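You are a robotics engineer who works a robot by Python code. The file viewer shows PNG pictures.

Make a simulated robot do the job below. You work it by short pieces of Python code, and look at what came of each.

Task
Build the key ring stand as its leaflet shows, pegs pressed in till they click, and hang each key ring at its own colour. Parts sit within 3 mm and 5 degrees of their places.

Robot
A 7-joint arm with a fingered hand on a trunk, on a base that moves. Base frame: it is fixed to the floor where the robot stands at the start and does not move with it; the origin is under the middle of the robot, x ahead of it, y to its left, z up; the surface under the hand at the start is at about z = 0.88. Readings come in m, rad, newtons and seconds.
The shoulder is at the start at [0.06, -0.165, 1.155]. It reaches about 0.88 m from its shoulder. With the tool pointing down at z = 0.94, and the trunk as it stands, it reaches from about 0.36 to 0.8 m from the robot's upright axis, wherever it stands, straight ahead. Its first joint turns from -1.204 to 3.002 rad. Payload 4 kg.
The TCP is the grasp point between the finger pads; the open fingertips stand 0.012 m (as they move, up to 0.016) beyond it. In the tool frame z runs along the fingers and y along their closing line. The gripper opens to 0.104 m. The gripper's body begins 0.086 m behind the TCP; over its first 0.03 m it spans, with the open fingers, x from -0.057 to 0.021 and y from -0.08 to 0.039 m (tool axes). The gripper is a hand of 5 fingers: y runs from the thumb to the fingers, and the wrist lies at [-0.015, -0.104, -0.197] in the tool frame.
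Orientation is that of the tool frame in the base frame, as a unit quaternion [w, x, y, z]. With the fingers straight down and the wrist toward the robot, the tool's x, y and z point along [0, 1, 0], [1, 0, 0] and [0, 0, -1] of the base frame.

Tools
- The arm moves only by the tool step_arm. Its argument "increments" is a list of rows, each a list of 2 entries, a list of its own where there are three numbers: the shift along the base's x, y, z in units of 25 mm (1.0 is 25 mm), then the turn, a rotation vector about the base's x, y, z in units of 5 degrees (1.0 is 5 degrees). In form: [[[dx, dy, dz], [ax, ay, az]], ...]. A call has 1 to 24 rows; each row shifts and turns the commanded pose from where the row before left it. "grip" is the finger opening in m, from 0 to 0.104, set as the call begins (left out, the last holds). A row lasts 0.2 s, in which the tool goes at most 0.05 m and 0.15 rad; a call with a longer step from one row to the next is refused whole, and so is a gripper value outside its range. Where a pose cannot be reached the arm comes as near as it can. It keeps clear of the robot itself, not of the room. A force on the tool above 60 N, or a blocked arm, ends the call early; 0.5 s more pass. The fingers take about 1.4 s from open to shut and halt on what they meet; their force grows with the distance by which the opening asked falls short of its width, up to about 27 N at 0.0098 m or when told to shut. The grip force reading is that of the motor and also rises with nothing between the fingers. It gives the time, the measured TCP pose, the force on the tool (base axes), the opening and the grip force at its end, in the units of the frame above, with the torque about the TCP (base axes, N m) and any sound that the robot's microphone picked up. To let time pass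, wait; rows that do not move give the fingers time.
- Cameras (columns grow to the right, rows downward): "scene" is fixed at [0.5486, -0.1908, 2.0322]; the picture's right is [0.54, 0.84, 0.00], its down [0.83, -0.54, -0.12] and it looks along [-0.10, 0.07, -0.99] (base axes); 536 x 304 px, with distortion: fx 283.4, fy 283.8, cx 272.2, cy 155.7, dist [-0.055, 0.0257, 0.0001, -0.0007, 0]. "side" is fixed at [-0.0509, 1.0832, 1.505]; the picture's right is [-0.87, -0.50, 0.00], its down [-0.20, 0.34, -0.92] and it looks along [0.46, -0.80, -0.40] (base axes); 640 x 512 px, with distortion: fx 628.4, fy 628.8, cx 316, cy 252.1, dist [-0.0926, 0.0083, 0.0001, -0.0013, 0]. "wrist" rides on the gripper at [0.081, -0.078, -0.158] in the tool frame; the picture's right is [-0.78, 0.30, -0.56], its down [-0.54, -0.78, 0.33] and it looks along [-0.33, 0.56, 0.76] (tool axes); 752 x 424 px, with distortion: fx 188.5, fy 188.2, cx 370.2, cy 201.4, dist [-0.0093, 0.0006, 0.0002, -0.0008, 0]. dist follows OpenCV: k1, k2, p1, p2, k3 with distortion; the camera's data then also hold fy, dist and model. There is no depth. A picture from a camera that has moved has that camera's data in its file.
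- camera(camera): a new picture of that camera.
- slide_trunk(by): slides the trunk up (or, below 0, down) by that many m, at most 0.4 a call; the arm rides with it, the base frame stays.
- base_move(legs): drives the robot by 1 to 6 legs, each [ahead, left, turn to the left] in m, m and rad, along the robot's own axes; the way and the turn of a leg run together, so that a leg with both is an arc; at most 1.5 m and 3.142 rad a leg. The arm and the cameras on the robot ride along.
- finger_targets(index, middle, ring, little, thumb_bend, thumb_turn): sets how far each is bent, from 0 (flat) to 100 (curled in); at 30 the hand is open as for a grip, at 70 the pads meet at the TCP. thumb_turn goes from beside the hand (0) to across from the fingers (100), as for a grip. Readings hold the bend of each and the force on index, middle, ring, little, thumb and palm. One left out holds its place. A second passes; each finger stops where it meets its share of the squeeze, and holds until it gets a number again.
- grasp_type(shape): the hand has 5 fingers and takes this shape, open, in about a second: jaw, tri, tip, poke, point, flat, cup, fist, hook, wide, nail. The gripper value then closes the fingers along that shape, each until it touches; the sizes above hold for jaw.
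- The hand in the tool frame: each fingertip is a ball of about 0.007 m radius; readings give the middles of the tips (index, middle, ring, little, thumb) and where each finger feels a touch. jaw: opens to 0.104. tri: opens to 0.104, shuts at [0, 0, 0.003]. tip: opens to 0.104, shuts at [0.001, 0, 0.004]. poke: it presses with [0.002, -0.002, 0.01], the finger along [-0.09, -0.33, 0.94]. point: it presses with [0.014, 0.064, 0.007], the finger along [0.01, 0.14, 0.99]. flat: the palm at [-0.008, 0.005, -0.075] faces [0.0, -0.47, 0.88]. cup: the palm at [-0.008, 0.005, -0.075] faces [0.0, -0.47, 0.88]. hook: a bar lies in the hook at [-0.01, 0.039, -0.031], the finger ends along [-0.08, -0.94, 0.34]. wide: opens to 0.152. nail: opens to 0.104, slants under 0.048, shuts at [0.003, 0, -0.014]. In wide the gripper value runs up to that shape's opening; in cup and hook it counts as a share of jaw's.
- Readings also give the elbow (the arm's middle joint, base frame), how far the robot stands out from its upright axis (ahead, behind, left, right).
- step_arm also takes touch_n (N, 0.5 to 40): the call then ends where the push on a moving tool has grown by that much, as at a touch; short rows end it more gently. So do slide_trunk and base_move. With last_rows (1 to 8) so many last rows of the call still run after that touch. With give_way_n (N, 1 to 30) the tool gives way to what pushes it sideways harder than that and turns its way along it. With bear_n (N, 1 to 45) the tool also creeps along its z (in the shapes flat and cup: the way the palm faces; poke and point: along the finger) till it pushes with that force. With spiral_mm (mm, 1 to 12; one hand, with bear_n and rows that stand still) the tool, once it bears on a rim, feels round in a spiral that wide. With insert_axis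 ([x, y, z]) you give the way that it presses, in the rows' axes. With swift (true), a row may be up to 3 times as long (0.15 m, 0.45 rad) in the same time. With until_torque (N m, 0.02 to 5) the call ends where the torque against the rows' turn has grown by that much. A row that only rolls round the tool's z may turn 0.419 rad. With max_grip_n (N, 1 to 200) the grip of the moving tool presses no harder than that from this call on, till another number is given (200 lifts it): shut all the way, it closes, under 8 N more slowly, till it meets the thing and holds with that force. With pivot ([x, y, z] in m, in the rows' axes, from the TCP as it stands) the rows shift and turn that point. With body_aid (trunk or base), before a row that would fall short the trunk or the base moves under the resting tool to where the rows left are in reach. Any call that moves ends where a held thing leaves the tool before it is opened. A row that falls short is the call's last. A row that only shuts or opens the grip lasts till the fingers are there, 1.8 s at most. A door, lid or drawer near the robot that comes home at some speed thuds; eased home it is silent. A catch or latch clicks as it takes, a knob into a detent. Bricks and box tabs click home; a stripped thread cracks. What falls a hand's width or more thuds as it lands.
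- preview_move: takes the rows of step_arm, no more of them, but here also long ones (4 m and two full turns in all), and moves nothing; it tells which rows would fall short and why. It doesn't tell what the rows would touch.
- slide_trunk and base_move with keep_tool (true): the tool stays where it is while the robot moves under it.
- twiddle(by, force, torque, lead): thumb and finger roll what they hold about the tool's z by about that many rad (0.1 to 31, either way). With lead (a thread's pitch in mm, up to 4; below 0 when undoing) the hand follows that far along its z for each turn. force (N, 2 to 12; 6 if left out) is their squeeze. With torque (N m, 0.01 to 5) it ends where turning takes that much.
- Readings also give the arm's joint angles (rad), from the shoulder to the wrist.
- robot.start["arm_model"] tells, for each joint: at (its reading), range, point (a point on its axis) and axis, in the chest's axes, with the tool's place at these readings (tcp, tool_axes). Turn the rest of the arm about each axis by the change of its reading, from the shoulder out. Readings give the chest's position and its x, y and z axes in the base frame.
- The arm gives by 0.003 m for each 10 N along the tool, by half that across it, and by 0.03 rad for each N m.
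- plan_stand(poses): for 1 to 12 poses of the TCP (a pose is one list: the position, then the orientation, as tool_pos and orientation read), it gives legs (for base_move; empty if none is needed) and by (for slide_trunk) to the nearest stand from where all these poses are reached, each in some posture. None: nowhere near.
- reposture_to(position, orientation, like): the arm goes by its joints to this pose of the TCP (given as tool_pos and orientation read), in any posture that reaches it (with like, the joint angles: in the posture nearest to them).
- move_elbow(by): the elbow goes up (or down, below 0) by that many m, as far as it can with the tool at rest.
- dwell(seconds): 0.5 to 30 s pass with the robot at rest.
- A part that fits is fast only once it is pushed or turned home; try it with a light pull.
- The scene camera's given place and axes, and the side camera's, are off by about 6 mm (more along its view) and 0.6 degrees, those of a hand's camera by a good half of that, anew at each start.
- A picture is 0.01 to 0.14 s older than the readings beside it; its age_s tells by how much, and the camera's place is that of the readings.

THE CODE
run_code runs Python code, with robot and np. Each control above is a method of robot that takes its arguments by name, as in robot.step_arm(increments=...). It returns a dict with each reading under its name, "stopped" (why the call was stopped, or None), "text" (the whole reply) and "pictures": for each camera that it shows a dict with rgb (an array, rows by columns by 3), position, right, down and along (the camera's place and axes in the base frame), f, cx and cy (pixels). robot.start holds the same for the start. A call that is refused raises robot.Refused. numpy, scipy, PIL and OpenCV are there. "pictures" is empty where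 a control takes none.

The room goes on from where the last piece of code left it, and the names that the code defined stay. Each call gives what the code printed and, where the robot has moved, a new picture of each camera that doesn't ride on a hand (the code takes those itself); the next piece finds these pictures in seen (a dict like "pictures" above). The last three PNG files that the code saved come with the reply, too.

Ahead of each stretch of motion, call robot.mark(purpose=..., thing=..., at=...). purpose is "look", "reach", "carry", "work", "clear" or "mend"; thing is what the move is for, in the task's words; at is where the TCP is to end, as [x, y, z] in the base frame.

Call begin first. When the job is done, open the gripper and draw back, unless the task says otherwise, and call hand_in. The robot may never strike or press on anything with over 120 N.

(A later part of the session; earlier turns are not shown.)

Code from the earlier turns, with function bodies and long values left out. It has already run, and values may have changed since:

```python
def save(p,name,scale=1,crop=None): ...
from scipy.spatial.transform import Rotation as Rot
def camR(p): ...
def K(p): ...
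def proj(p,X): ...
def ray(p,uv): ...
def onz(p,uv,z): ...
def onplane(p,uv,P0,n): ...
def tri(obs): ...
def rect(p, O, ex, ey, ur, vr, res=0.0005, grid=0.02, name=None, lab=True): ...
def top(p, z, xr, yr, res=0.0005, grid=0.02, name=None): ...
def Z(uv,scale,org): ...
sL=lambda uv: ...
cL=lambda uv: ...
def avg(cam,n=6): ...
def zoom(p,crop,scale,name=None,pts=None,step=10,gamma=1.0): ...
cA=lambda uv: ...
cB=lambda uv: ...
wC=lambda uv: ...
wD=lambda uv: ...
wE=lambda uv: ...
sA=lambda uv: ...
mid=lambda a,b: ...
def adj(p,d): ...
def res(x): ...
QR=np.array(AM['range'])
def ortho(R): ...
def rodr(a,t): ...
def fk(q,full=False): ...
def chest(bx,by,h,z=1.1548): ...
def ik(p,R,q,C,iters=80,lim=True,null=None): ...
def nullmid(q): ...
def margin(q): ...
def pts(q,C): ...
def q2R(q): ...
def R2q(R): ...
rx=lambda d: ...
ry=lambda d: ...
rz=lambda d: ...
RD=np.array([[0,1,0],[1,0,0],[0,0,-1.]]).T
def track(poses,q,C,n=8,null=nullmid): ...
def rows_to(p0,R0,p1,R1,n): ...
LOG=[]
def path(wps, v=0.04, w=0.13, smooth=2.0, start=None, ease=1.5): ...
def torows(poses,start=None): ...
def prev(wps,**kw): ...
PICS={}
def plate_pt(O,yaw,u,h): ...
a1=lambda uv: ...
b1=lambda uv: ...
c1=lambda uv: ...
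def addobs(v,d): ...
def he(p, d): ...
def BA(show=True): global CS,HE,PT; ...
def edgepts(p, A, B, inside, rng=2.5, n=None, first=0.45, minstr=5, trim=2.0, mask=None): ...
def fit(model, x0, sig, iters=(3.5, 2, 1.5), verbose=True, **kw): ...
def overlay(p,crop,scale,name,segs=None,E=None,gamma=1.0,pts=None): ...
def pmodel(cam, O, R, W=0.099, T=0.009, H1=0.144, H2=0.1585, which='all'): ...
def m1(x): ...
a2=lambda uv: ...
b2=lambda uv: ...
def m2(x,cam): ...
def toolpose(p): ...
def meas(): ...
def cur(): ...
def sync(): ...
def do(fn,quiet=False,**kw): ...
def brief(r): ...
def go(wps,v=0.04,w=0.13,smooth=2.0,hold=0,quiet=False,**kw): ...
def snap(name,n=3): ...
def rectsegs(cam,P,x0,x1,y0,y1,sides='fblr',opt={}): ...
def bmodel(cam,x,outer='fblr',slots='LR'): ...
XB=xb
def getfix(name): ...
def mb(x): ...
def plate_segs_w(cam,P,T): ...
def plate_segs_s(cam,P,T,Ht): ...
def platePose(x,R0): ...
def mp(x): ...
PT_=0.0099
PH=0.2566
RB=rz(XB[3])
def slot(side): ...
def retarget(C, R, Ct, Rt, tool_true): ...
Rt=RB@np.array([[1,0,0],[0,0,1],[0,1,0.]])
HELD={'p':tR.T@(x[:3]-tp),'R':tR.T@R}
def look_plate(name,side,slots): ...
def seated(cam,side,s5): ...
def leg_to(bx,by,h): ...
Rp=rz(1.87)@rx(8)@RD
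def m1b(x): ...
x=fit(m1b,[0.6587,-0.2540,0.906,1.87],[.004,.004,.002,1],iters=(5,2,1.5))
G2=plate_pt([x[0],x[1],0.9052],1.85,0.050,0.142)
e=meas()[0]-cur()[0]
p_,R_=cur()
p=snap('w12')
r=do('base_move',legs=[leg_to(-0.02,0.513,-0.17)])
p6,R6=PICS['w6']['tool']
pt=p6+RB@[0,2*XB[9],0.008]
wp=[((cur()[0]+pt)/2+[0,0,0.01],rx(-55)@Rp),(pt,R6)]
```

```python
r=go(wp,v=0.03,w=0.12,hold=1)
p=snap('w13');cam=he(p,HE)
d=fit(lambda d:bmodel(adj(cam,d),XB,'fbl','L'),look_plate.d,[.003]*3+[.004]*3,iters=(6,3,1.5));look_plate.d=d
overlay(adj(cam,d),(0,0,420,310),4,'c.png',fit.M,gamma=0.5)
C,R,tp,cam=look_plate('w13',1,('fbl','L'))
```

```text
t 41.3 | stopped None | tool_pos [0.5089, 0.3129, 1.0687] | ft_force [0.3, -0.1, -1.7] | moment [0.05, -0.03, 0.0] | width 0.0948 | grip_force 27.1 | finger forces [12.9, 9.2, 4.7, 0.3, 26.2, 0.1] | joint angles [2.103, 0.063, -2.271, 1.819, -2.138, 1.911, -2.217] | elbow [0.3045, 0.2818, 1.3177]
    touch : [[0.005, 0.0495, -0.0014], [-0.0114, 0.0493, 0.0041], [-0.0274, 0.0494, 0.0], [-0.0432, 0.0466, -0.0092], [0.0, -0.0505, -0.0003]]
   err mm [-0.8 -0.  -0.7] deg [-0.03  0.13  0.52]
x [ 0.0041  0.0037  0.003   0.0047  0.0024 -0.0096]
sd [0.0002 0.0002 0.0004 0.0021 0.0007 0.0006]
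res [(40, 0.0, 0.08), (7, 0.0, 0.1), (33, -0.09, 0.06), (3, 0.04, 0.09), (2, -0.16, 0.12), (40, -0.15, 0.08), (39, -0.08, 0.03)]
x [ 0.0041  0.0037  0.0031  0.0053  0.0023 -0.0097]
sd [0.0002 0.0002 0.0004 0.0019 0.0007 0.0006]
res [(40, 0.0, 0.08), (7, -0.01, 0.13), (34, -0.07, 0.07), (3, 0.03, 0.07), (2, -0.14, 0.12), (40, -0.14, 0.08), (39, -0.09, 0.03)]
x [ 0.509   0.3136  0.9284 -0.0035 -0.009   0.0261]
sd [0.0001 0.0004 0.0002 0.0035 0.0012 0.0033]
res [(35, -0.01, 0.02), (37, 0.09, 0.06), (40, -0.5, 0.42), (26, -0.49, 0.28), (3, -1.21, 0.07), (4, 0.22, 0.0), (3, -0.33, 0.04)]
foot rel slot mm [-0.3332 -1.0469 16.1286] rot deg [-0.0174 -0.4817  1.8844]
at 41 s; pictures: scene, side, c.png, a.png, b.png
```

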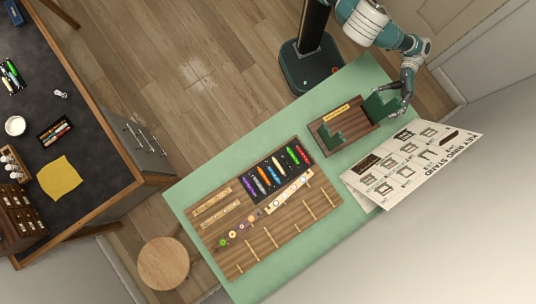

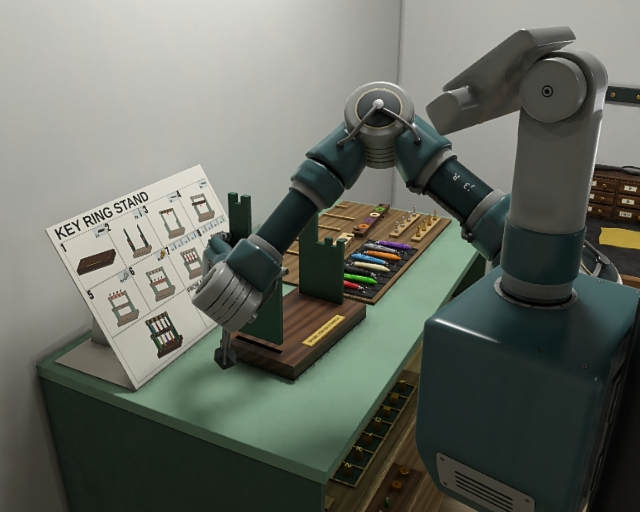

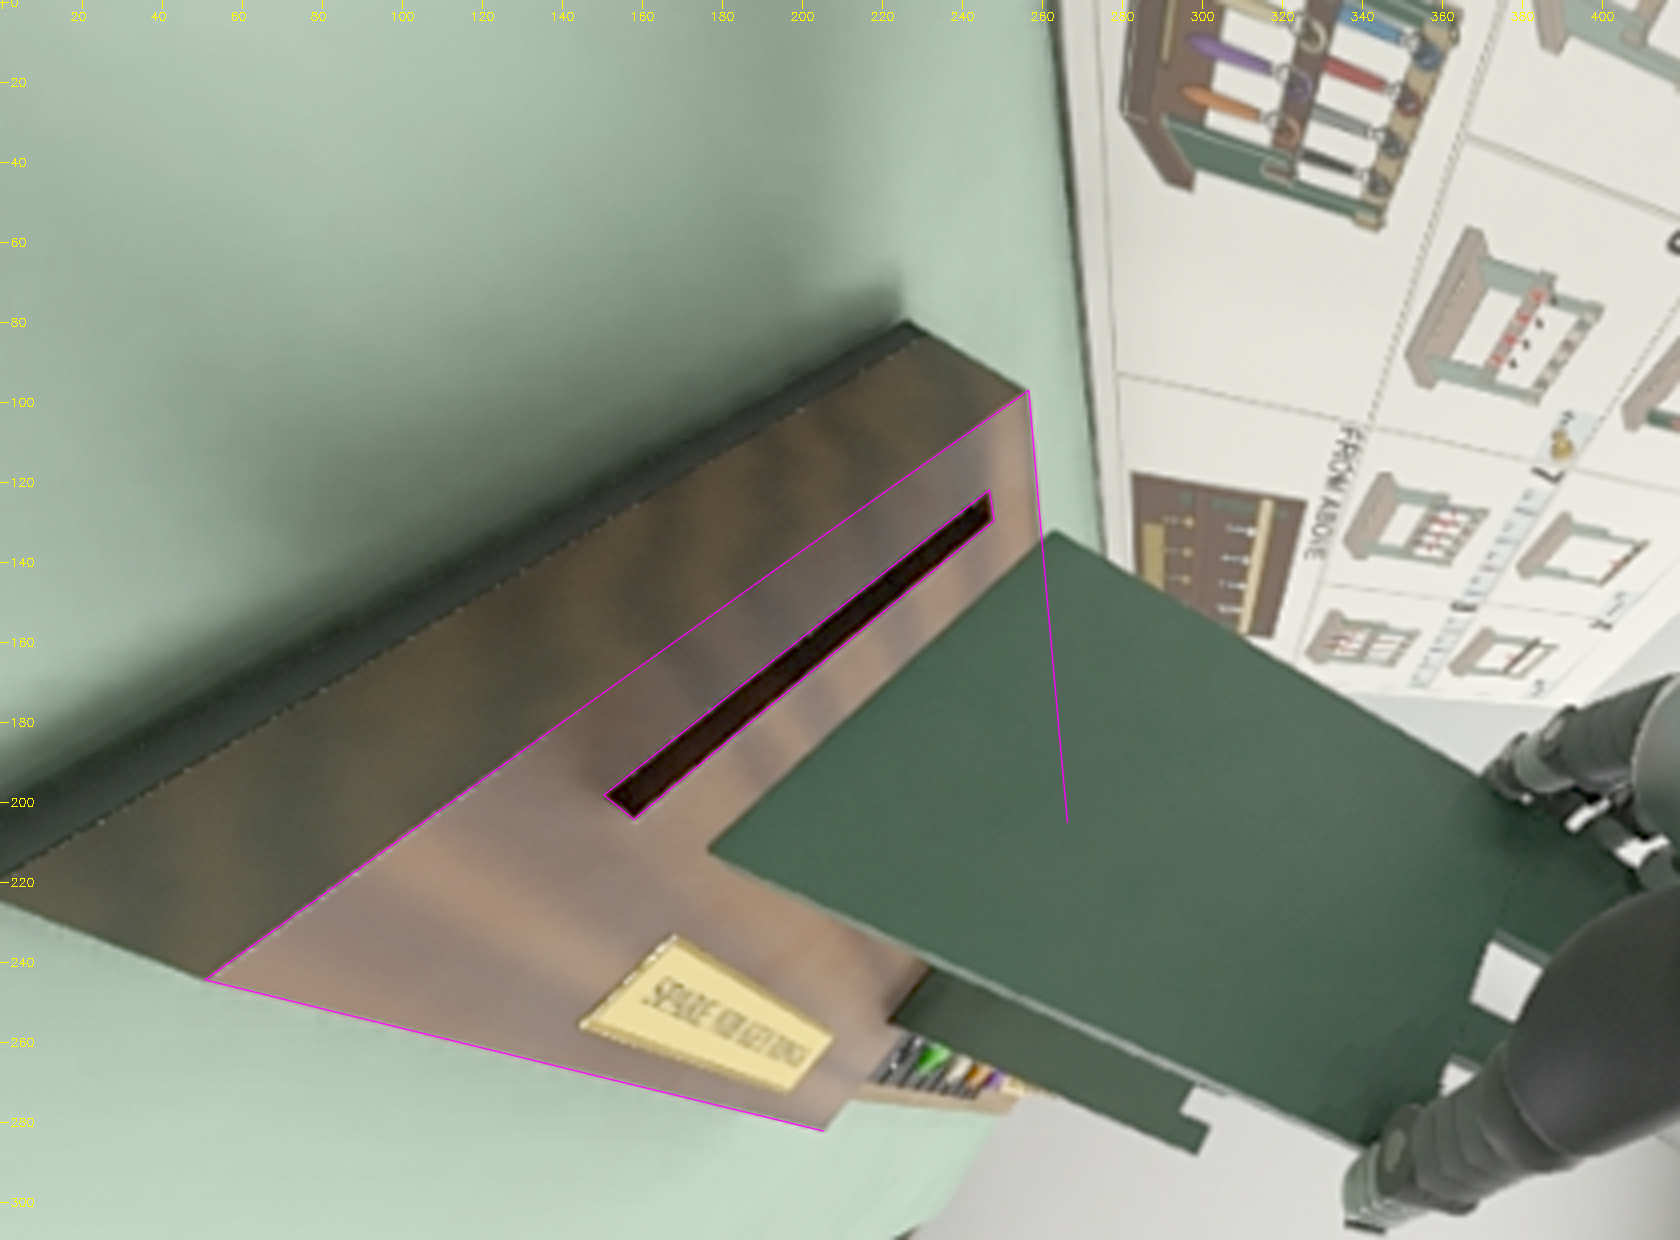

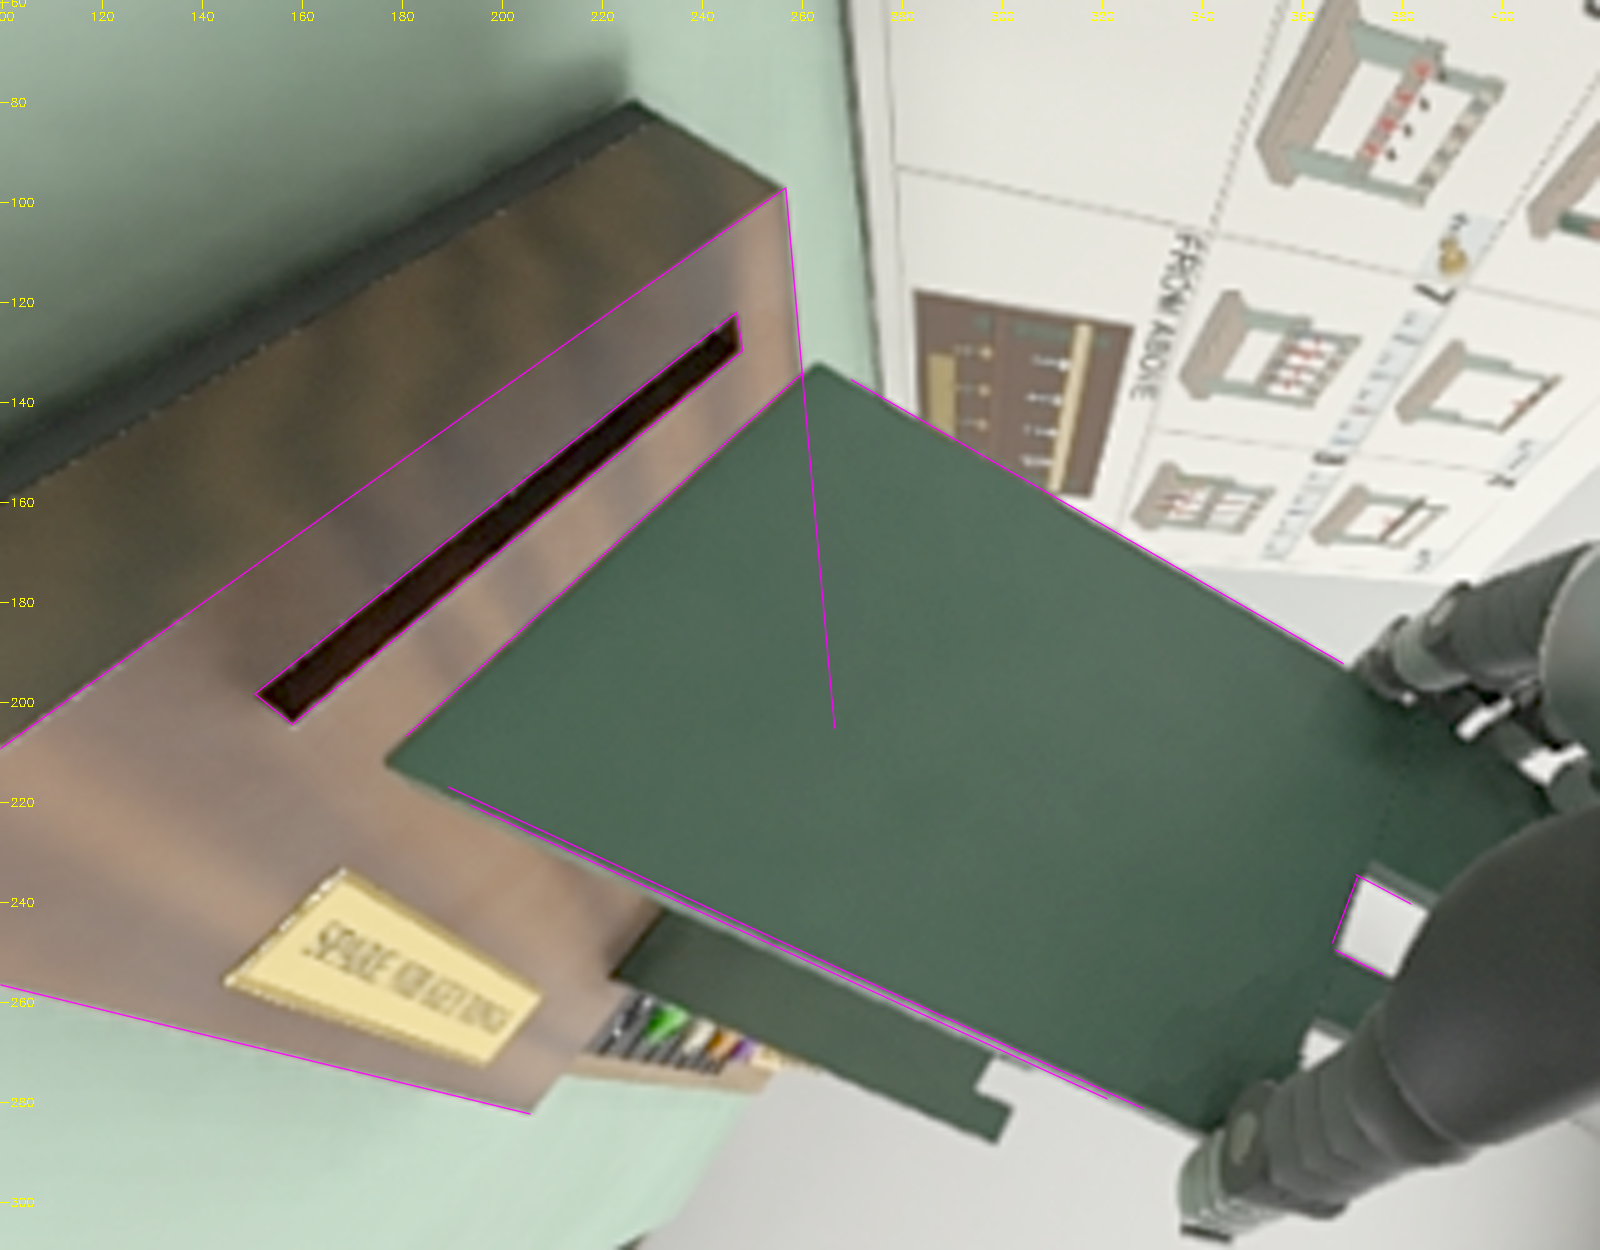

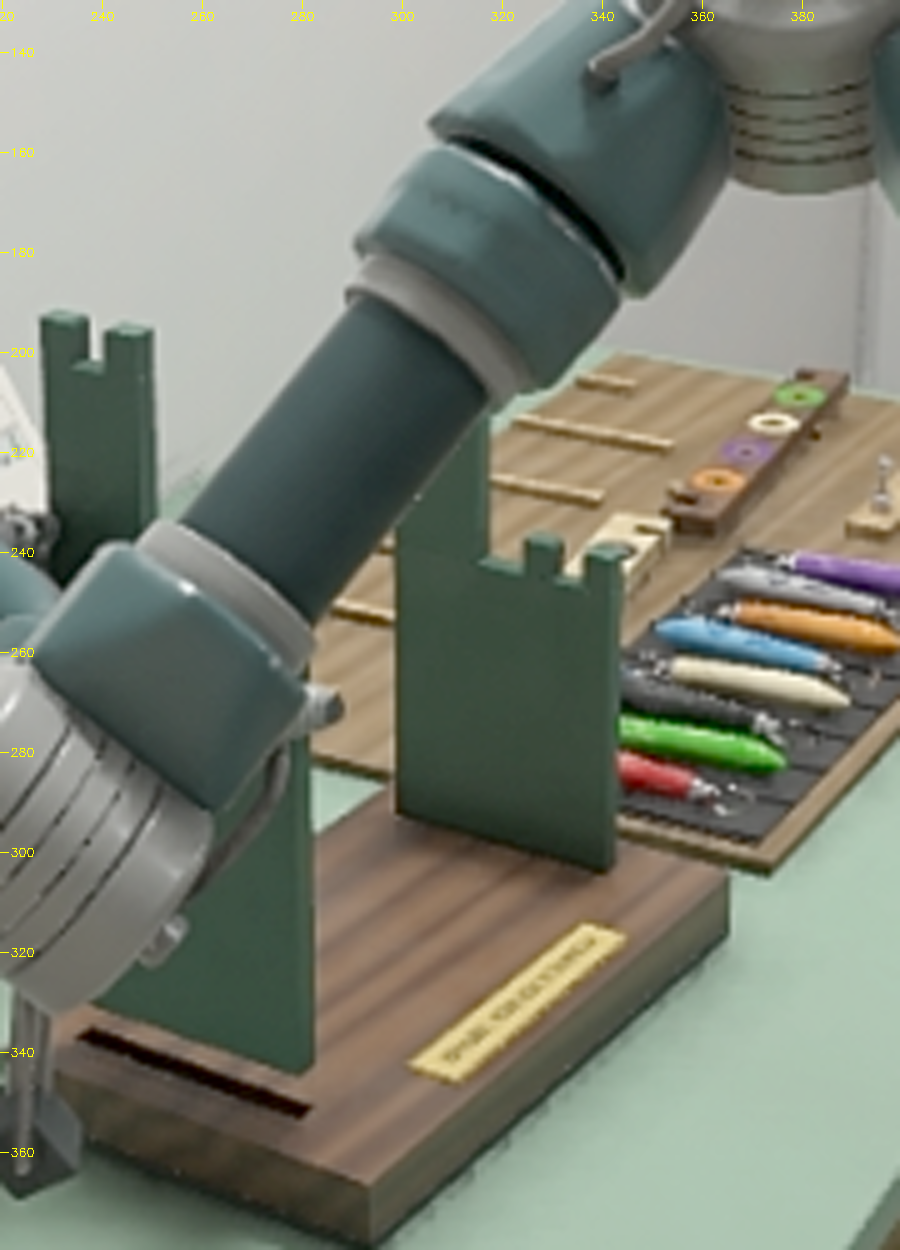

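```python
s5=getfix('s');tp,tR=toolpose(cam);R0=tR@HELD['R']
def mp(x):
    P,R=platePose(x,R0);sw=plate_segs_w(cam,P,0.0095);sw[3]=(cam,P(0,0.01),P(0,0.125),P(0.05,0.07),{'first':0.5});sw.pop(2)
    ss=plate_segs_s(s5,P,0.0095,PH);ss[2]=(s5,P(0,0.01,-0.0095),P(0,0.12,-0.0095),P(1,0,-0.0095),{'first':0.6});ss[3]=(s5,P(0.004,0,-0.0012),P(0.08,0,-0.0012),P(0,1),{'first':0.6})
    return sw+ss
x=fit(mp,np.r_[tp+tR@HELD['p'],0,0,0],[.002]*3+[.012]*3,iters=(3,1.5,1.2));P,R=platePose(x,R0);C=x[:3]
print('foot rel slot mm',1000*RB.T@(x[:3]-slot(1)-RB@[0,PT_/2,0]),'rot deg',np.degrees(Rot.from_matrix(R@Rt.T).as_rotvec()))
overlay(cam,(160,110,420,310),5,'a.png',fit.M,gamma=0.5);overlay(s5,(200,170,330,380),6,'b.png',fit.M,gamma=0.6)
```

```text
x [0.5075 0.3168 0.9301 0.0119 0.0022 0.0029]
sd [0.0001 0.0002 0.0001 0.002  0.0012 0.0023]
res [(36, 0.05, 0.03), (38, -0.01, 0.06), (37, -0.01, 0.1), (4, 0.63, 0.01), (4, 0.4, 0.03), (3, 0.19, 0.02), (10, 0.2, 0.07), (8, 0.15, 0.04), (19, 0.19, 0.13), (12, -0.2, 0.07), (2, 0.41, 0.07), (2, 0.3, 0.17)]
foot rel slot mm [-2.0323  2.0877 17.8012] rot deg [0.8676 0.159  0.5542]
at 41 s; pictures: a.png, b.png
```

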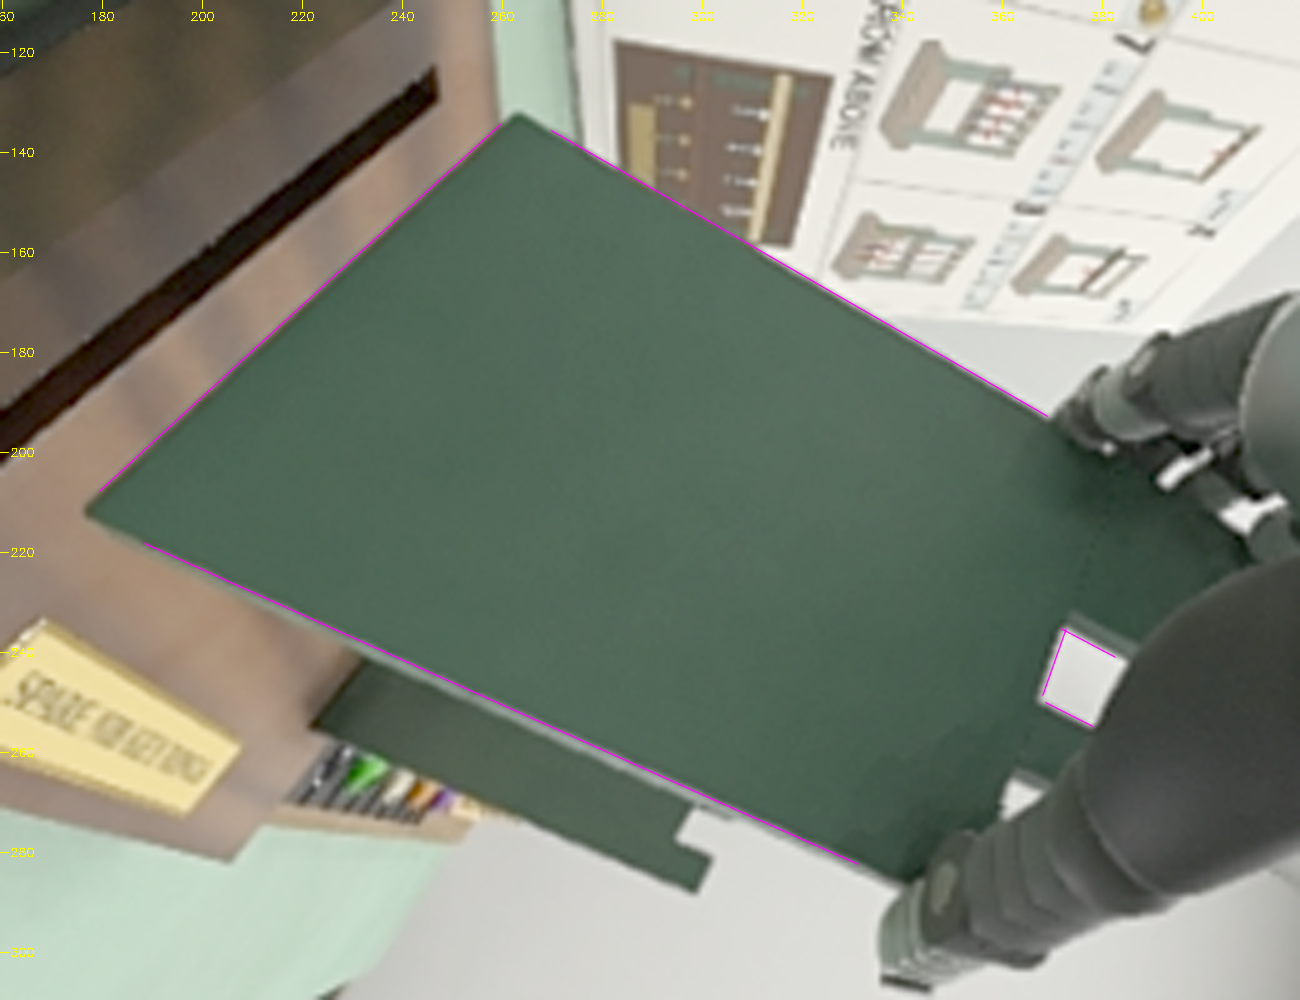

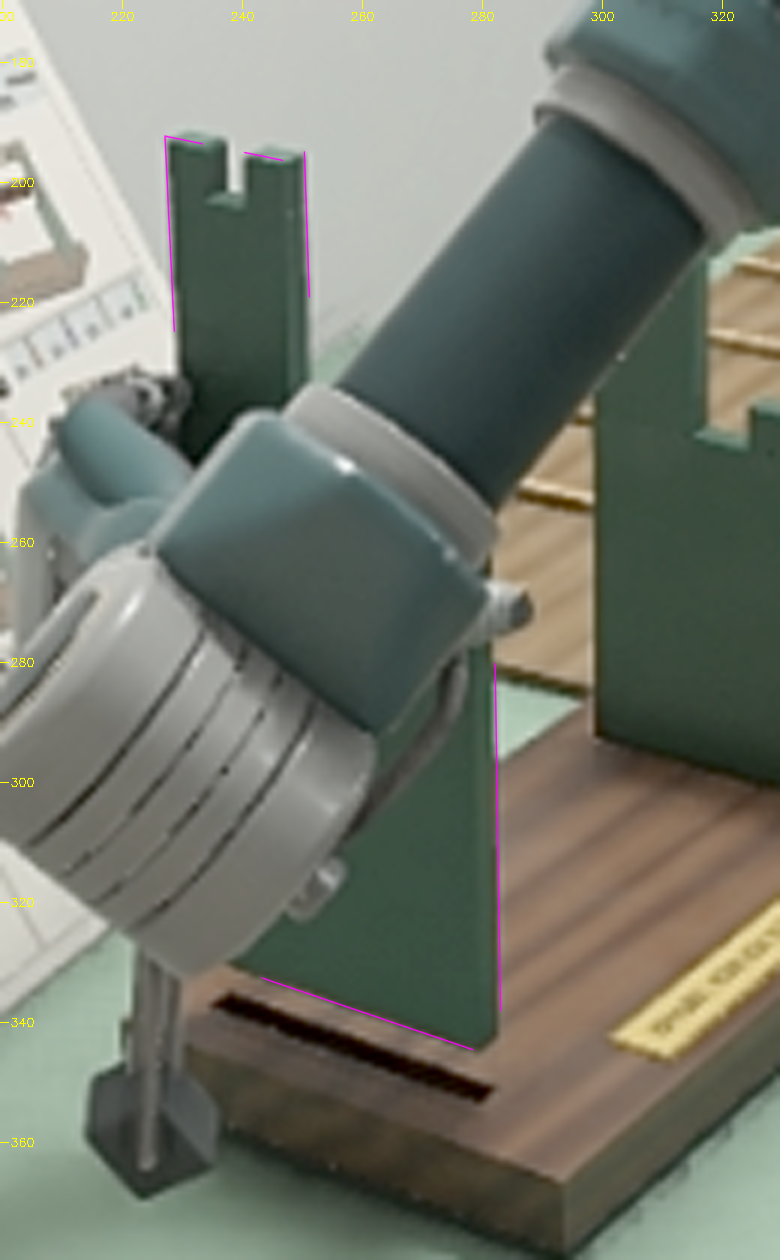

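```python
HELD={'p':tR.T@(x[:3]-tp),'R':tR.T@R}
pt,Rn=retarget(C,R,slot(1)+RB@[0,PT_/2,0.003],Rt,tp)
robot.mark(purpose='work',thing='second side panel into the left slot',at=(pt-[0,0,0.028]).tolist())
r=go([(pt,Rn)],v=0.008,smooth=1,hold=1)
p=snap('w14');cam=he(p,HE);s5=getfix('s')
d=fit(lambda d:bmodel(adj(cam,d),XB,'fl','')+[m for m in bmodel(adj(cam,d),XB,'','L')][0:3],look_plate.d,[.001]*3+[.002]*3,iters=(3,1.5));cam=adj(cam,d);M0=fit.M
tp,tR=toolpose(cam);R0=tR@HELD['R']
x=fit(mp,np.r_[tp+tR@HELD['p'],0,0,0],[.001]*3+[.006]*3,iters=(2,1.2));P,R=platePose(x,R0);C=x[:3]
print('foot rel slot mm',1000*RB.T@(x[:3]-slot(1)-RB@[0,PT_/2,0]),'rot deg',np.degrees(Rot.from_matrix(R@Rt.T).as_rotvec()))
zoom(cam,(150,110,300,240),10,'a.png',gamma=0.5);zoom(s5,(220,310,300,380),14,'b.png',gamma=0.6)
```

```text
t 42.6 | stopped None | tool_pos [0.5114, 0.3134, 1.0536] | ft_force [-0.5, 0.4, -1.9] | moment [0.01, 0.03, -0.03] | width 0.0947 | grip_force 27.3 | finger forces [12.2, 9.2, 4.5, 0.0, 25.4, 0.0] | joint angles [2.066, 0.038, -2.293, 1.789, -2.143, 1.922, -2.197] | elbow [0.3103, 0.2888, 1.3054]
    touch : [[0.0058, 0.0489, -0.0014], [-0.0106, 0.0488, 0.0043], [-0.0269, 0.0496, 0.0003], None, [-0.0002, -0.0505, -0.0008]]
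   err mm [-0.9 -0.9 -1. ] deg [-0.16  0.13 -0.14]
x [ 0.0031  0.0044  0.0027  0.0032  0.0057 -0.0053]
sd [0.0002 0.0004 0.0005 0.0024 0.0007 0.0007]
res [(40, 0.01, 0.07), (38, 0.09, 0.13), (2, -0.03, 0.07), (1, 0.61, 0.0), (40, 0.11, 0.1)]
x [0.5084 0.3154 0.9144 0.0085 0.0005 0.0013]
sd [0.0001 0.0002 0.0001 0.002  0.0012 0.0021]
res [(30, -0.0, 0.15), (38, -0.02, 0.08), (37, -0.02, 0.15), (4, 0.37, 0.04), (4, 0.46, 0.07), (3, -0.06, 0.01), (10, 0.28, 0.06), (7, 0.13, 0.08), (18, 0.17, 0.13), (12, 0.16, 0.09), (2, 0.21, 0.02), (2, 0.25, 0.18)]
foot rel slot mm [-1.007   0.7403  2.1724] rot deg [ 0.2283  0.23   -0.3203]
at 43 s; pictures: scene, side, a.png, b.png
```

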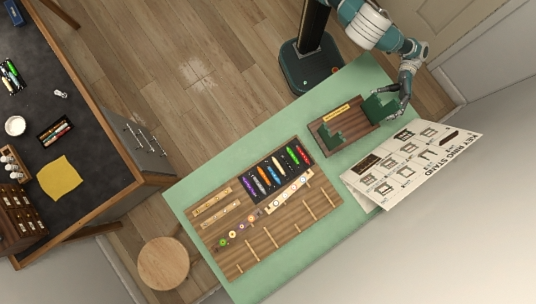

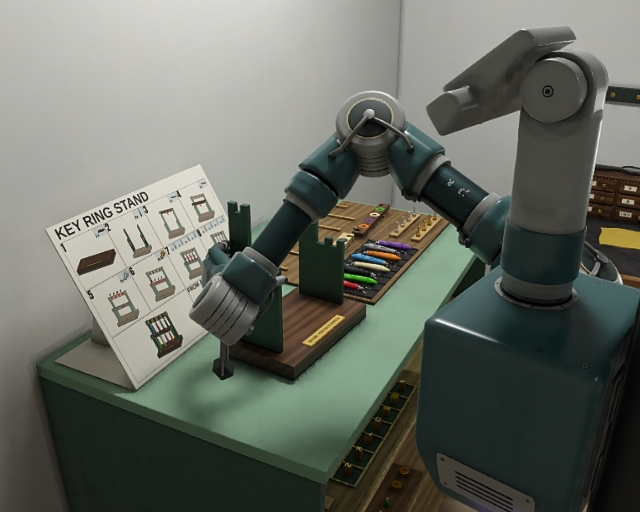

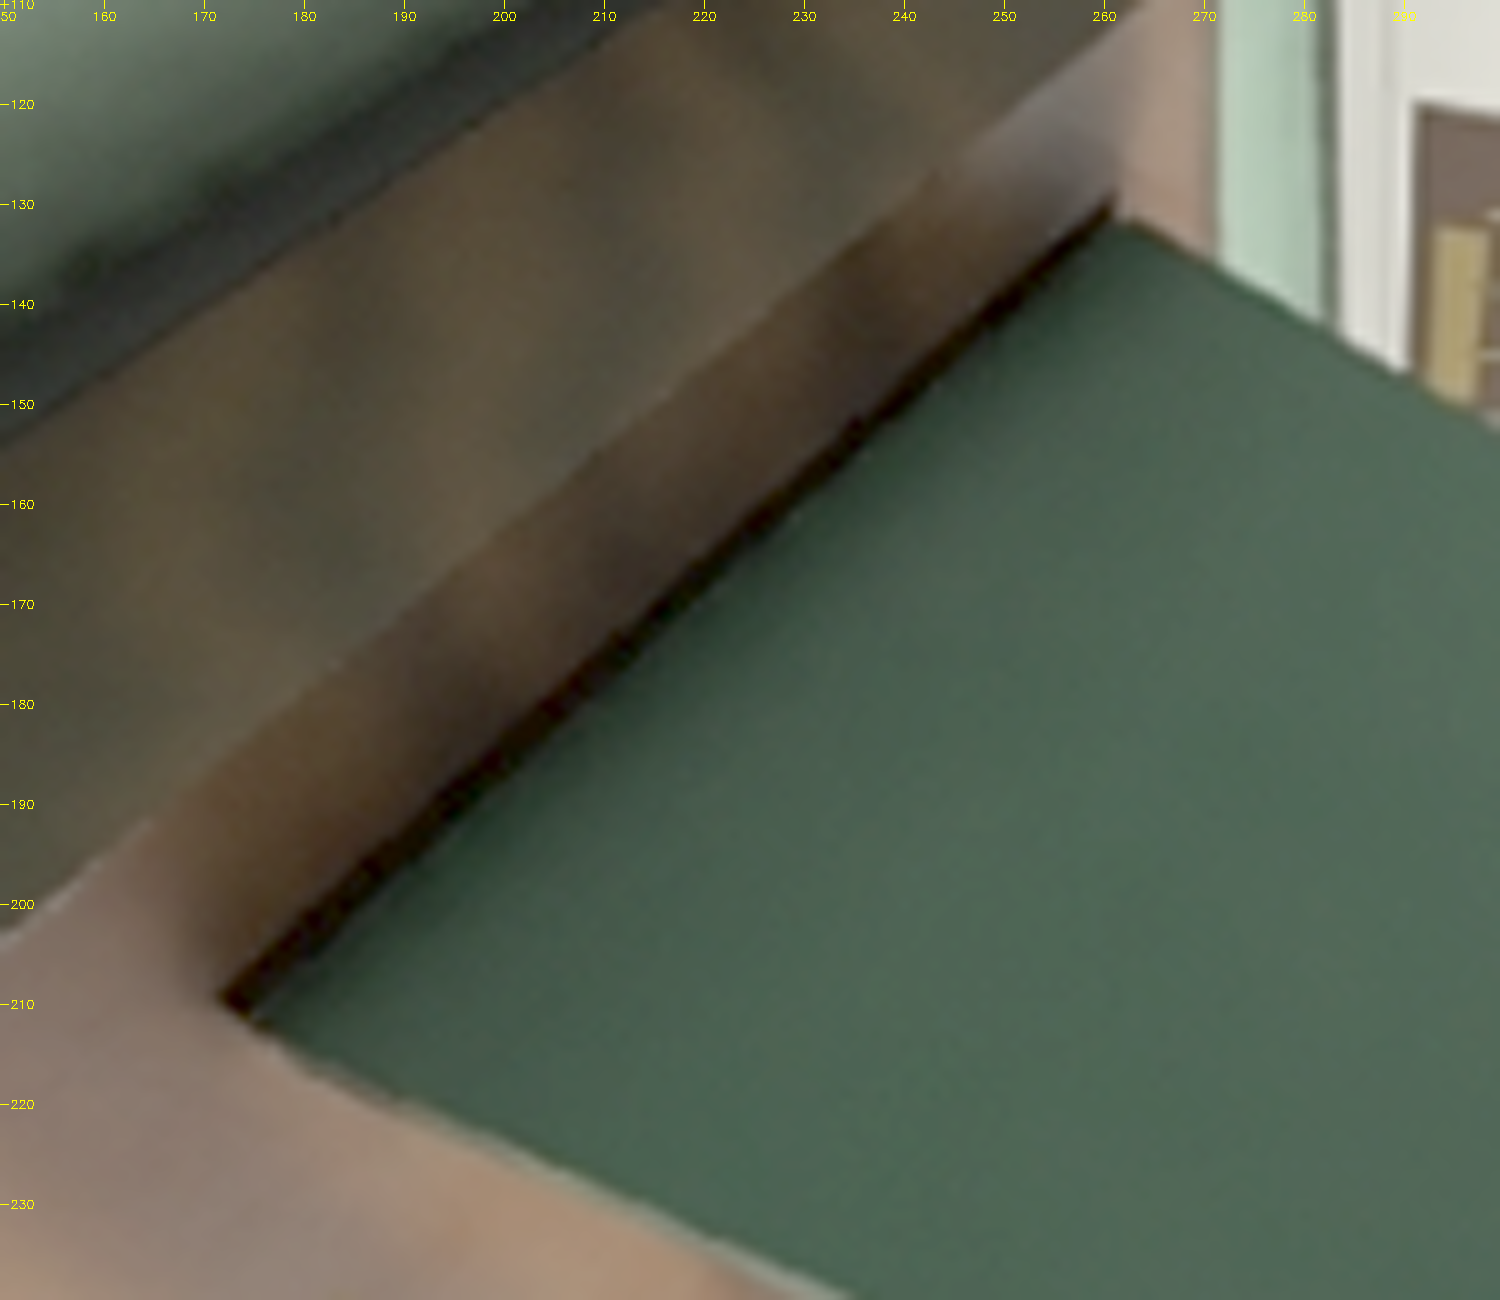

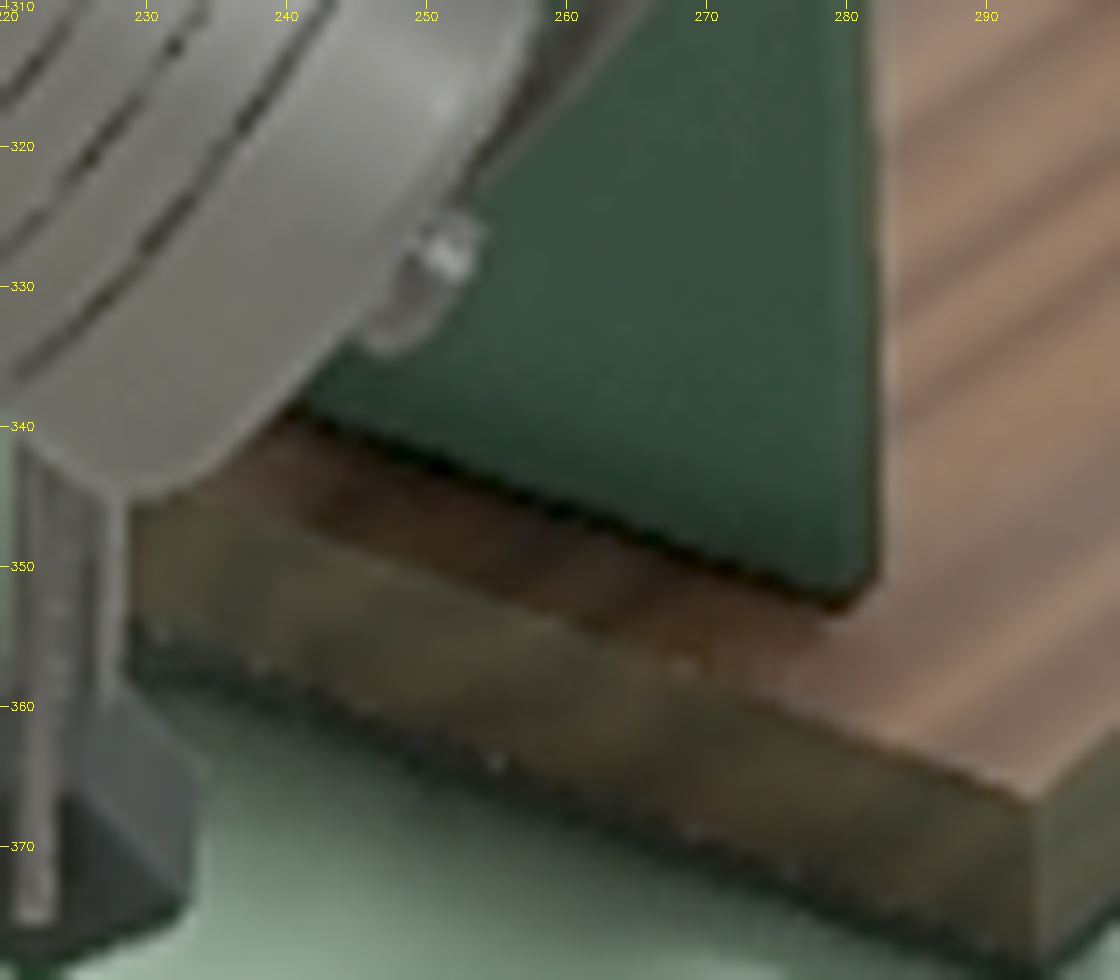

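```python
pt,Rn=retarget(C,R,slot(1)+RB@[-0.0002,PT_/2,0.000],Rt,tp)
r=go([(pt,Rn,0.6),(pt-[0,0,0.030],Rn)],v=0.004,touch_n=8,smooth=0.5)
p=snap('w15');cam=he(p,HE);s5=getfix('s');look_plate.d=d
x=seated(cam,1,s5)
overlay(adj(cam,x[6:]),(100,60,420,310),4,'a.png',fit.M,gamma=0.5)
```

```text
t 45.1 | stopped stopped in row 9: the force on the tool changed by as much as was asked; the commanded pose now lies on the row's line, as far along as the tool got | tool_pos [0.512, 0.3137, 1.027] | ft_force [0.5, -0.1, 1.5] | moment [0.0, -0.11, -0.01] | width 0.0951 | grip_force 27.0 | finger forces [11.4, 9.0, 4.6, 0.2, 23.9, 0.0] | joint angles [2.012, 0.016, -2.328, 1.778, -2.168, 1.922, -2.142] | elbow [0.3189, 0.2948, 1.2876]
    touch : [[0.0059, 0.0487, 0.001], [-0.0121, 0.0488, 0.0041], [-0.0279, 0.0496, -0.0002], None, [-0.0011, -0.051, -0.0003]]
    stopped in row 9 : the force on the tool changed by as much as was asked; the commanded pose now lies on the row's line, as far along as the tool got
   err mm [-0.8  0.9  3.5] deg [-0.08 -0.2   0.12]
x [ 0.5094  0.3146  0.8876 -0.0045 -0.0028 -0.0043  0.0034  0.0028  0.0026  0.0021  0.0051 -0.0072]
sd [0.0001 0.0003 0.0002 0.0023 0.0017 0.0037 0.0003 0.0003 0.0006 0.0029 0.0013 0.0011]
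res [(30, -0.0, 0.07), (37, 0.28, 0.08), (39, 0.15, 0.1), (4, 0.01, 0.01), (4, 0.09, 0.08), (3, -0.03, 0.02), (10, -0.04, 0.07), (7, -0.06, 0.07), (2, 0.01, 0.05), (2, -0.05, 0.25), (30, -0.0, 0.04), (6, -0.02, 0.17), (9, 0.06, 0.3)]
depth -0.024710333715752708 tilt [-0.2606 -0.158  -0.2457]
at 45 s; pictures: scene, side, a.png
```

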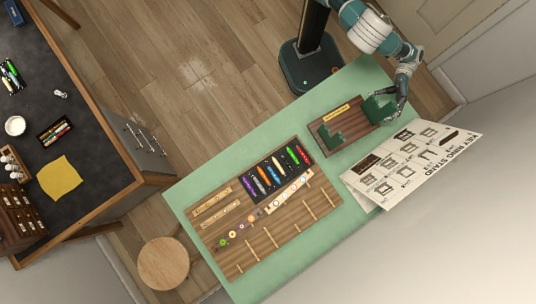

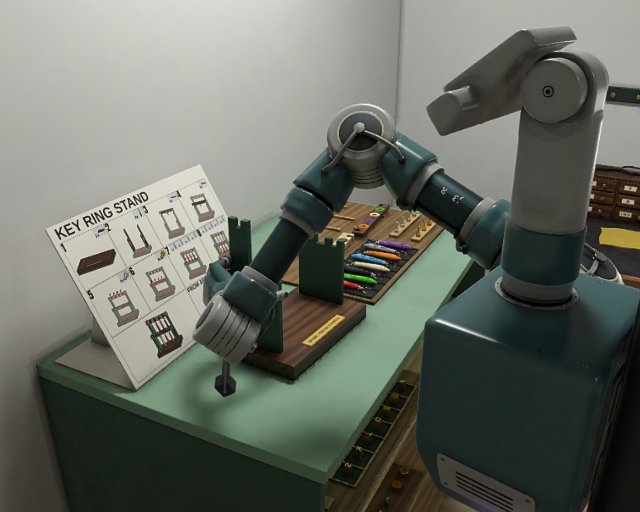

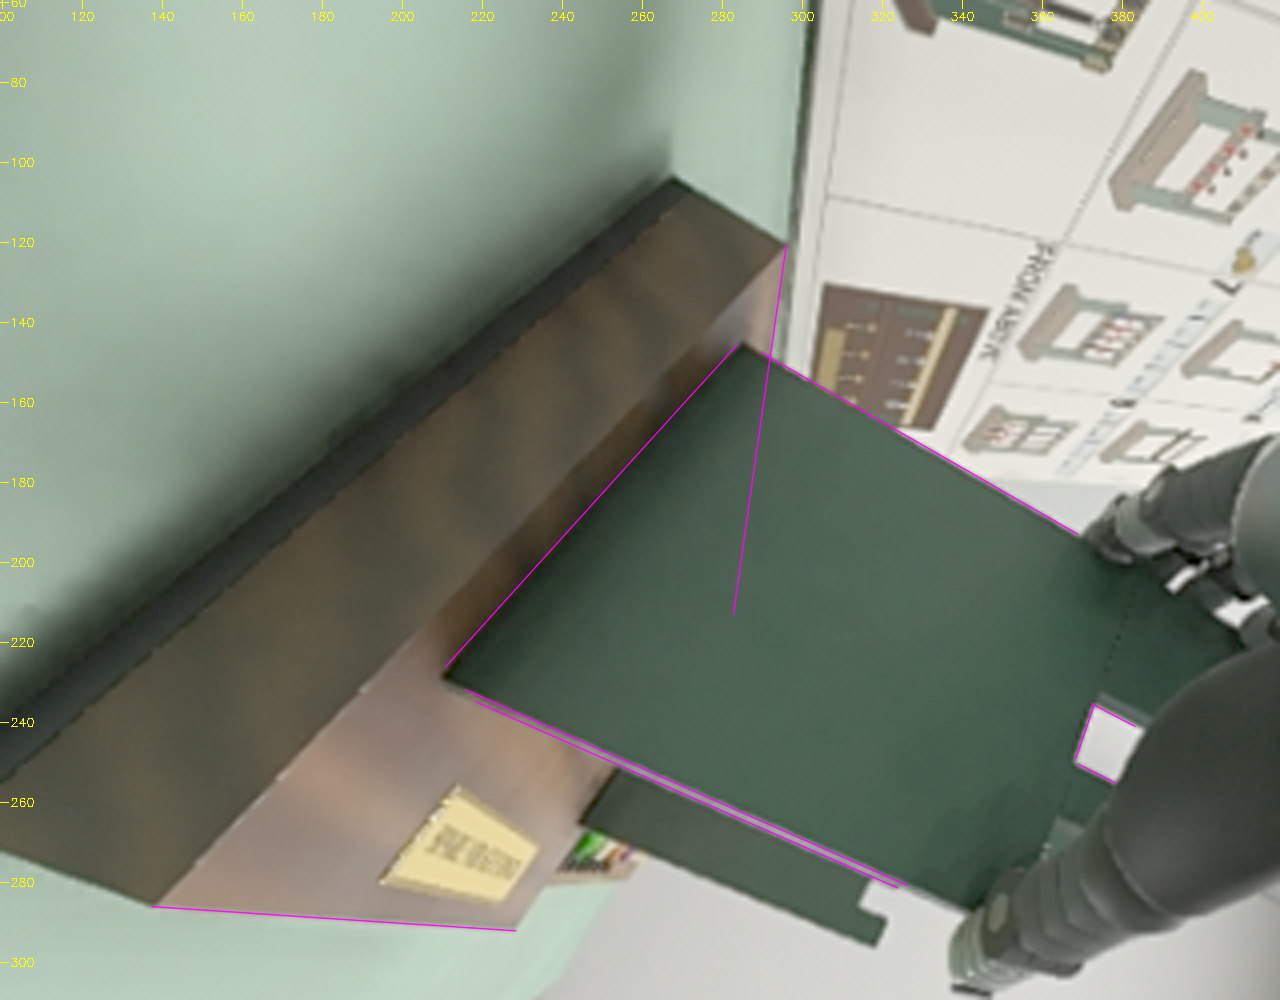

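```python
def Rzy(z,y):
    z=np.array(z,float);z/=np.linalg.norm(z);y=np.array(y,float);y-=z*(y@z);y/=np.linalg.norm(y);return np.array([np.cross(y,z),y,z]).T
def sols(p,R,C,nsw=36):
    # all postures (swivel x wrist branch) by a closed form for the first four joints
    cp,cR=C;pl=cR.T@(np.array(p)-cp);Rl=cR.T@R;out=[]
    rng=np.random.default_rng(0)
    for i in range(nsw):
        q=QR[:,0]+rng.random(7)*(QR[:,1]-QR[:,0]);q[0]=rng.uniform(0.5,2.3);q[1]=rng.uniform(0,1.2);q[2]=rng.uniform(-2,0.3)
        q,e=ik(np.array(p),R,q,C,40,null=nullmid)
        if e<1e-3: out.append(q)
    return out
RF=RB@ry(-90)@RD            # pointing ahead, fingers on top
RU=RB@Rzy([1,0,0],[0,0,-1]) # palm up
RH=RB@Rzy([1,0,0],[0,-1,0]) # handshake
qs=np.array([1.391,0.632,-1.244,1.396,-2.093,1.185,-2.372])
def show(tag,poses,q,C,null=None):
    o=track(poses,q,C,n=10,null=null);print(tag)
    for q,e,m in o: P_=pts(q,C);print('  ',np.round(q,2),'e%.3f m%.2f'%(e,m),'el',np.round(P_[3],2),'wr',np.round(P_[5],2))
    return o[-1][0]
for bx,by in [(-0.05,0.05),(-0.05,0.15),(-0.12,0.1)]:
    C=chest(bx,by,0);st=(np.array([.6984+bx,-.1159+by,.97]),Rp)
    show((bx,by,'top rail'),[st,(np.array([.596,-.121,.907]),rz(8.8)@RD),(np.array([.56,-.05,1.15]),ry(-45)@RD),(np.array([.535,.21,1.19]),RF),(np.array([.535,.21,1.13]),RF)],qs,C)
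```

```text
(-0.05, 0.05, 'top rail')
   [ 1.28  0.82 -1.3   1.58 -2.14  1.09 -2.49] e0.000 m0.52 el [ 0.24 -0.35  1.09] wr [ 0.5  -0.15  1.1 ]
   [ 1.4   0.84 -1.17  2.15 -2.86  1.35 -1.9 ] e0.001 m0.00 el [ 0.24 -0.35  1.12] wr [ 0.35 -0.07  1.22]
   [ 2.2  -0.33 -2.41  1.71 -2.86  1.96 -0.69] e0.053 m0.00 el [0.27 0.01 1.33] wr [0.34 0.2  1.09]
   [ 2.08 -0.4  -2.51  1.66 -2.85  2.01 -0.6 ] e0.005 m0.00 el [0.28 0.03 1.29] wr [0.34 0.2  1.03]
(-0.05, 0.15, 'top rail')
   [ 1.25  0.98 -1.25  1.5  -1.99  1.   -2.74] e0.000 m0.26 el [ 0.2  -0.28  1.1 ] wr [ 0.5  -0.15  1.1 ]
   [ 1.3   1.13 -1.05  2.15 -2.75  1.08 -1.99] e0.000 m0.11 el [ 0.17 -0.31  1.12] wr [ 0.35 -0.07  1.22]
   [ 2.31 -0.2  -2.57  1.96 -2.86  1.99 -0.47] e0.140 m0.00 el [0.26 0.07 1.37] wr [0.34 0.21 1.09]
   [ 2.15 -0.26 -2.57  1.91 -2.86  2.01 -0.42] e0.050 m0.00 el [0.29 0.09 1.32] wr [0.32 0.22 1.03]
(-0.12, 0.1, 'top rail')
   [ 1.31  0.72 -1.26  1.2  -2.01  1.01 -2.79] e0.000 m0.21 el [ 0.2  -0.27  1.09] wr [ 0.5  -0.15  1.1 ]
   [ 1.36  0.87 -1.12  1.91 -2.83  1.09 -2.01] e0.000 m0.03 el [ 0.17 -0.31  1.12] wr [ 0.35 -0.07  1.22]
   [ 2.19 -0.28 -2.57  1.61 -2.86  1.79 -0.54] e0.091 m0.00 el [0.21 0.04 1.33] wr [0.33 0.21 1.09]
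   [ 2.05 -0.31 -2.57  1.56 -2.86  1.87 -0.51] e0.031 m0.00 el [0.23 0.05 1.29] wr [0.32 0.22 1.03]
at 45 s; pictures: none, as the robot has not moved
```

```python
qprev=np.array(robot.start['joint angles']);C0=chest(0,0,0);rprev=robot.start
for fn,kw,r in LOG:
    qa=np.array(r['joint angles'])
    if fn=='step_arm' and len(kw['increments'])>6:
        h=rprev['robot x, y, heading'][2];C=chest(0,0,h)
        a,b=fk(qprev);p=C[1]@a+C[0];R=C[1]@b;q=qprev.copy()
        for row in kw['increments']:
            for k in range(2):
                p=p+np.array(row[0])*0.0125;R=Rot.from_rotvec(np.radians(np.array(row[1])*2.5)).as_matrix()@R
                q,e=ik(p,R,q,C,20)
        print('act',np.round(qa,2),'minnorm',np.round(q,2))
    qprev=qa;rprev=r
def flip(q): 
    q=np.array(q,float);q[4]+=np.pi*(1 if q[4]<0 else -1);q[5]*=-1;q[6]+=np.pi*(1 if q[6]<0 else -1);return q
for bx,by in [(-0.05,0.05),(-0.05,0.15),(-0.12,0.1)]:
    C=chest(bx,by,0);st=(np.array([.6984+bx,-.1159+by,.97]),Rp)
    show((bx,by,'top rail'),[st,(np.array([.596,-.121,.907]),rz(8.8)@RD),(np.array([.56,-.05,1.15]),ry(-45)@RD),(np.array([.535,.21,1.19]),RF),(np.array([.535,.21,1.13]),RF)],flip(qs),C)
```

```text
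act [ 1.39  0.63 -1.24  1.4  -2.09  1.18 -2.37] minnorm [ 1.33  0.62 -1.17  1.39 -2.13  1.21 -2.4 ]
act [ 2.19  0.01 -2.3   1.84 -1.92  2.   -2.13] minnorm [ 2.19  0.01 -2.3   1.83 -1.91  2.01 -2.15]
act [ 2.08 -0.01 -2.38  1.82 -2.09  1.86 -2.08] minnorm [ 2.08 -0.01 -2.38  1.82 -2.09  1.86 -2.08]
act [ 2.26  0.3  -1.85  1.56 -1.73  1.69 -2.33] minnorm [ 2.29  0.3  -1.89  1.55 -1.71  1.66 -2.33]
act [ 1.72  0.81 -1.81  1.27 -1.62  0.84 -2.61] minnorm [ 1.71  0.81 -1.81  1.27 -1.63  0.84 -2.61]
act [ 2.28  0.62 -1.71  1.66 -1.58  1.53 -2.35] minnorm [ 2.29  0.61 -1.71  1.64 -1.57  1.54 -2.36]
act [ 2.1   0.06 -2.27  1.82 -2.14  1.91 -2.22] minnorm [ 2.11  0.06 -2.27  1.82 -2.13  1.9  -2.21]
act [ 2.01  0.02 -2.33  1.78 -2.17  1.92 -2.14] minnorm [ 2.    0.01 -2.33  1.77 -2.17  1.92 -2.14]
(-0.05, 0.05, 'top rail')
   [ 1.28  0.82 -1.3   1.58  1.   -1.09  0.66] e0.000 m0.85 el [ 0.24 -0.35  1.09] wr [ 0.49 -0.15  1.1 ]
   [ 1.4   0.84 -1.17  2.15  0.28 -1.35  1.24] e0.000 m0.36 el [ 0.24 -0.35  1.12] wr [ 0.35 -0.06  1.22]
   [ 1.37  0.07 -1.58  1.71 -0.85 -1.66  1.5 ] e0.000 m0.34 el [ 0.34 -0.12  1.09] wr [0.34 0.2  1.09]
   [ 1.28  0.07 -1.66  1.66 -0.94 -1.69  1.58] e0.000 m0.32 el [ 0.33 -0.12  1.06] wr [0.34 0.2  1.03]
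(-0.05, 0.15, 'top rail')
   [ 1.25  0.98 -1.25  1.5   1.15 -1.    0.4 ] e0.000 m0.85 el [ 0.2  -0.28  1.1 ] wr [ 0.5  -0.15  1.1 ]
   [ 1.3   1.13 -1.05  2.15  0.39 -1.08  1.16] e0.000 m0.36 el [ 0.17 -0.31  1.12] wr [ 0.35 -0.06  1.22]
   [ 1.18  0.35 -1.38  1.96 -0.96 -1.47  1.42] e0.000 m0.28 el [ 0.31 -0.11  1.03] wr [0.34 0.2  1.09]
   [ 1.09  0.36 -1.46  1.9  -1.09 -1.5   1.52] e0.000 m0.51 el [ 0.3  -0.11  1.01] wr [0.34 0.2  1.03]
(-0.12, 0.1, 'top rail')
   [ 1.31  0.72 -1.26  1.2   1.14 -1.01  0.35] e0.000 m0.86 el [ 0.2  -0.27  1.09] wr [ 0.5  -0.15  1.1 ]
   [ 1.36  0.87 -1.12  1.91  0.31 -1.09  1.13] e0.000 m0.60 el [ 0.17 -0.31  1.12] wr [ 0.35 -0.06  1.22]
   [ 1.24  0.18 -1.38  1.61 -0.95 -1.37  1.56] e0.000 m0.55 el [ 0.26 -0.11  1.05] wr [0.34 0.2  1.09]
   [ 1.16  0.18 -1.45  1.56 -1.05 -1.41  1.66] e0.000 m0.58 el [ 0.25 -0.1   1.02] wr [0.34 0.2  1.03]
at 45 s; pictures: none, as the robot has not moved
```

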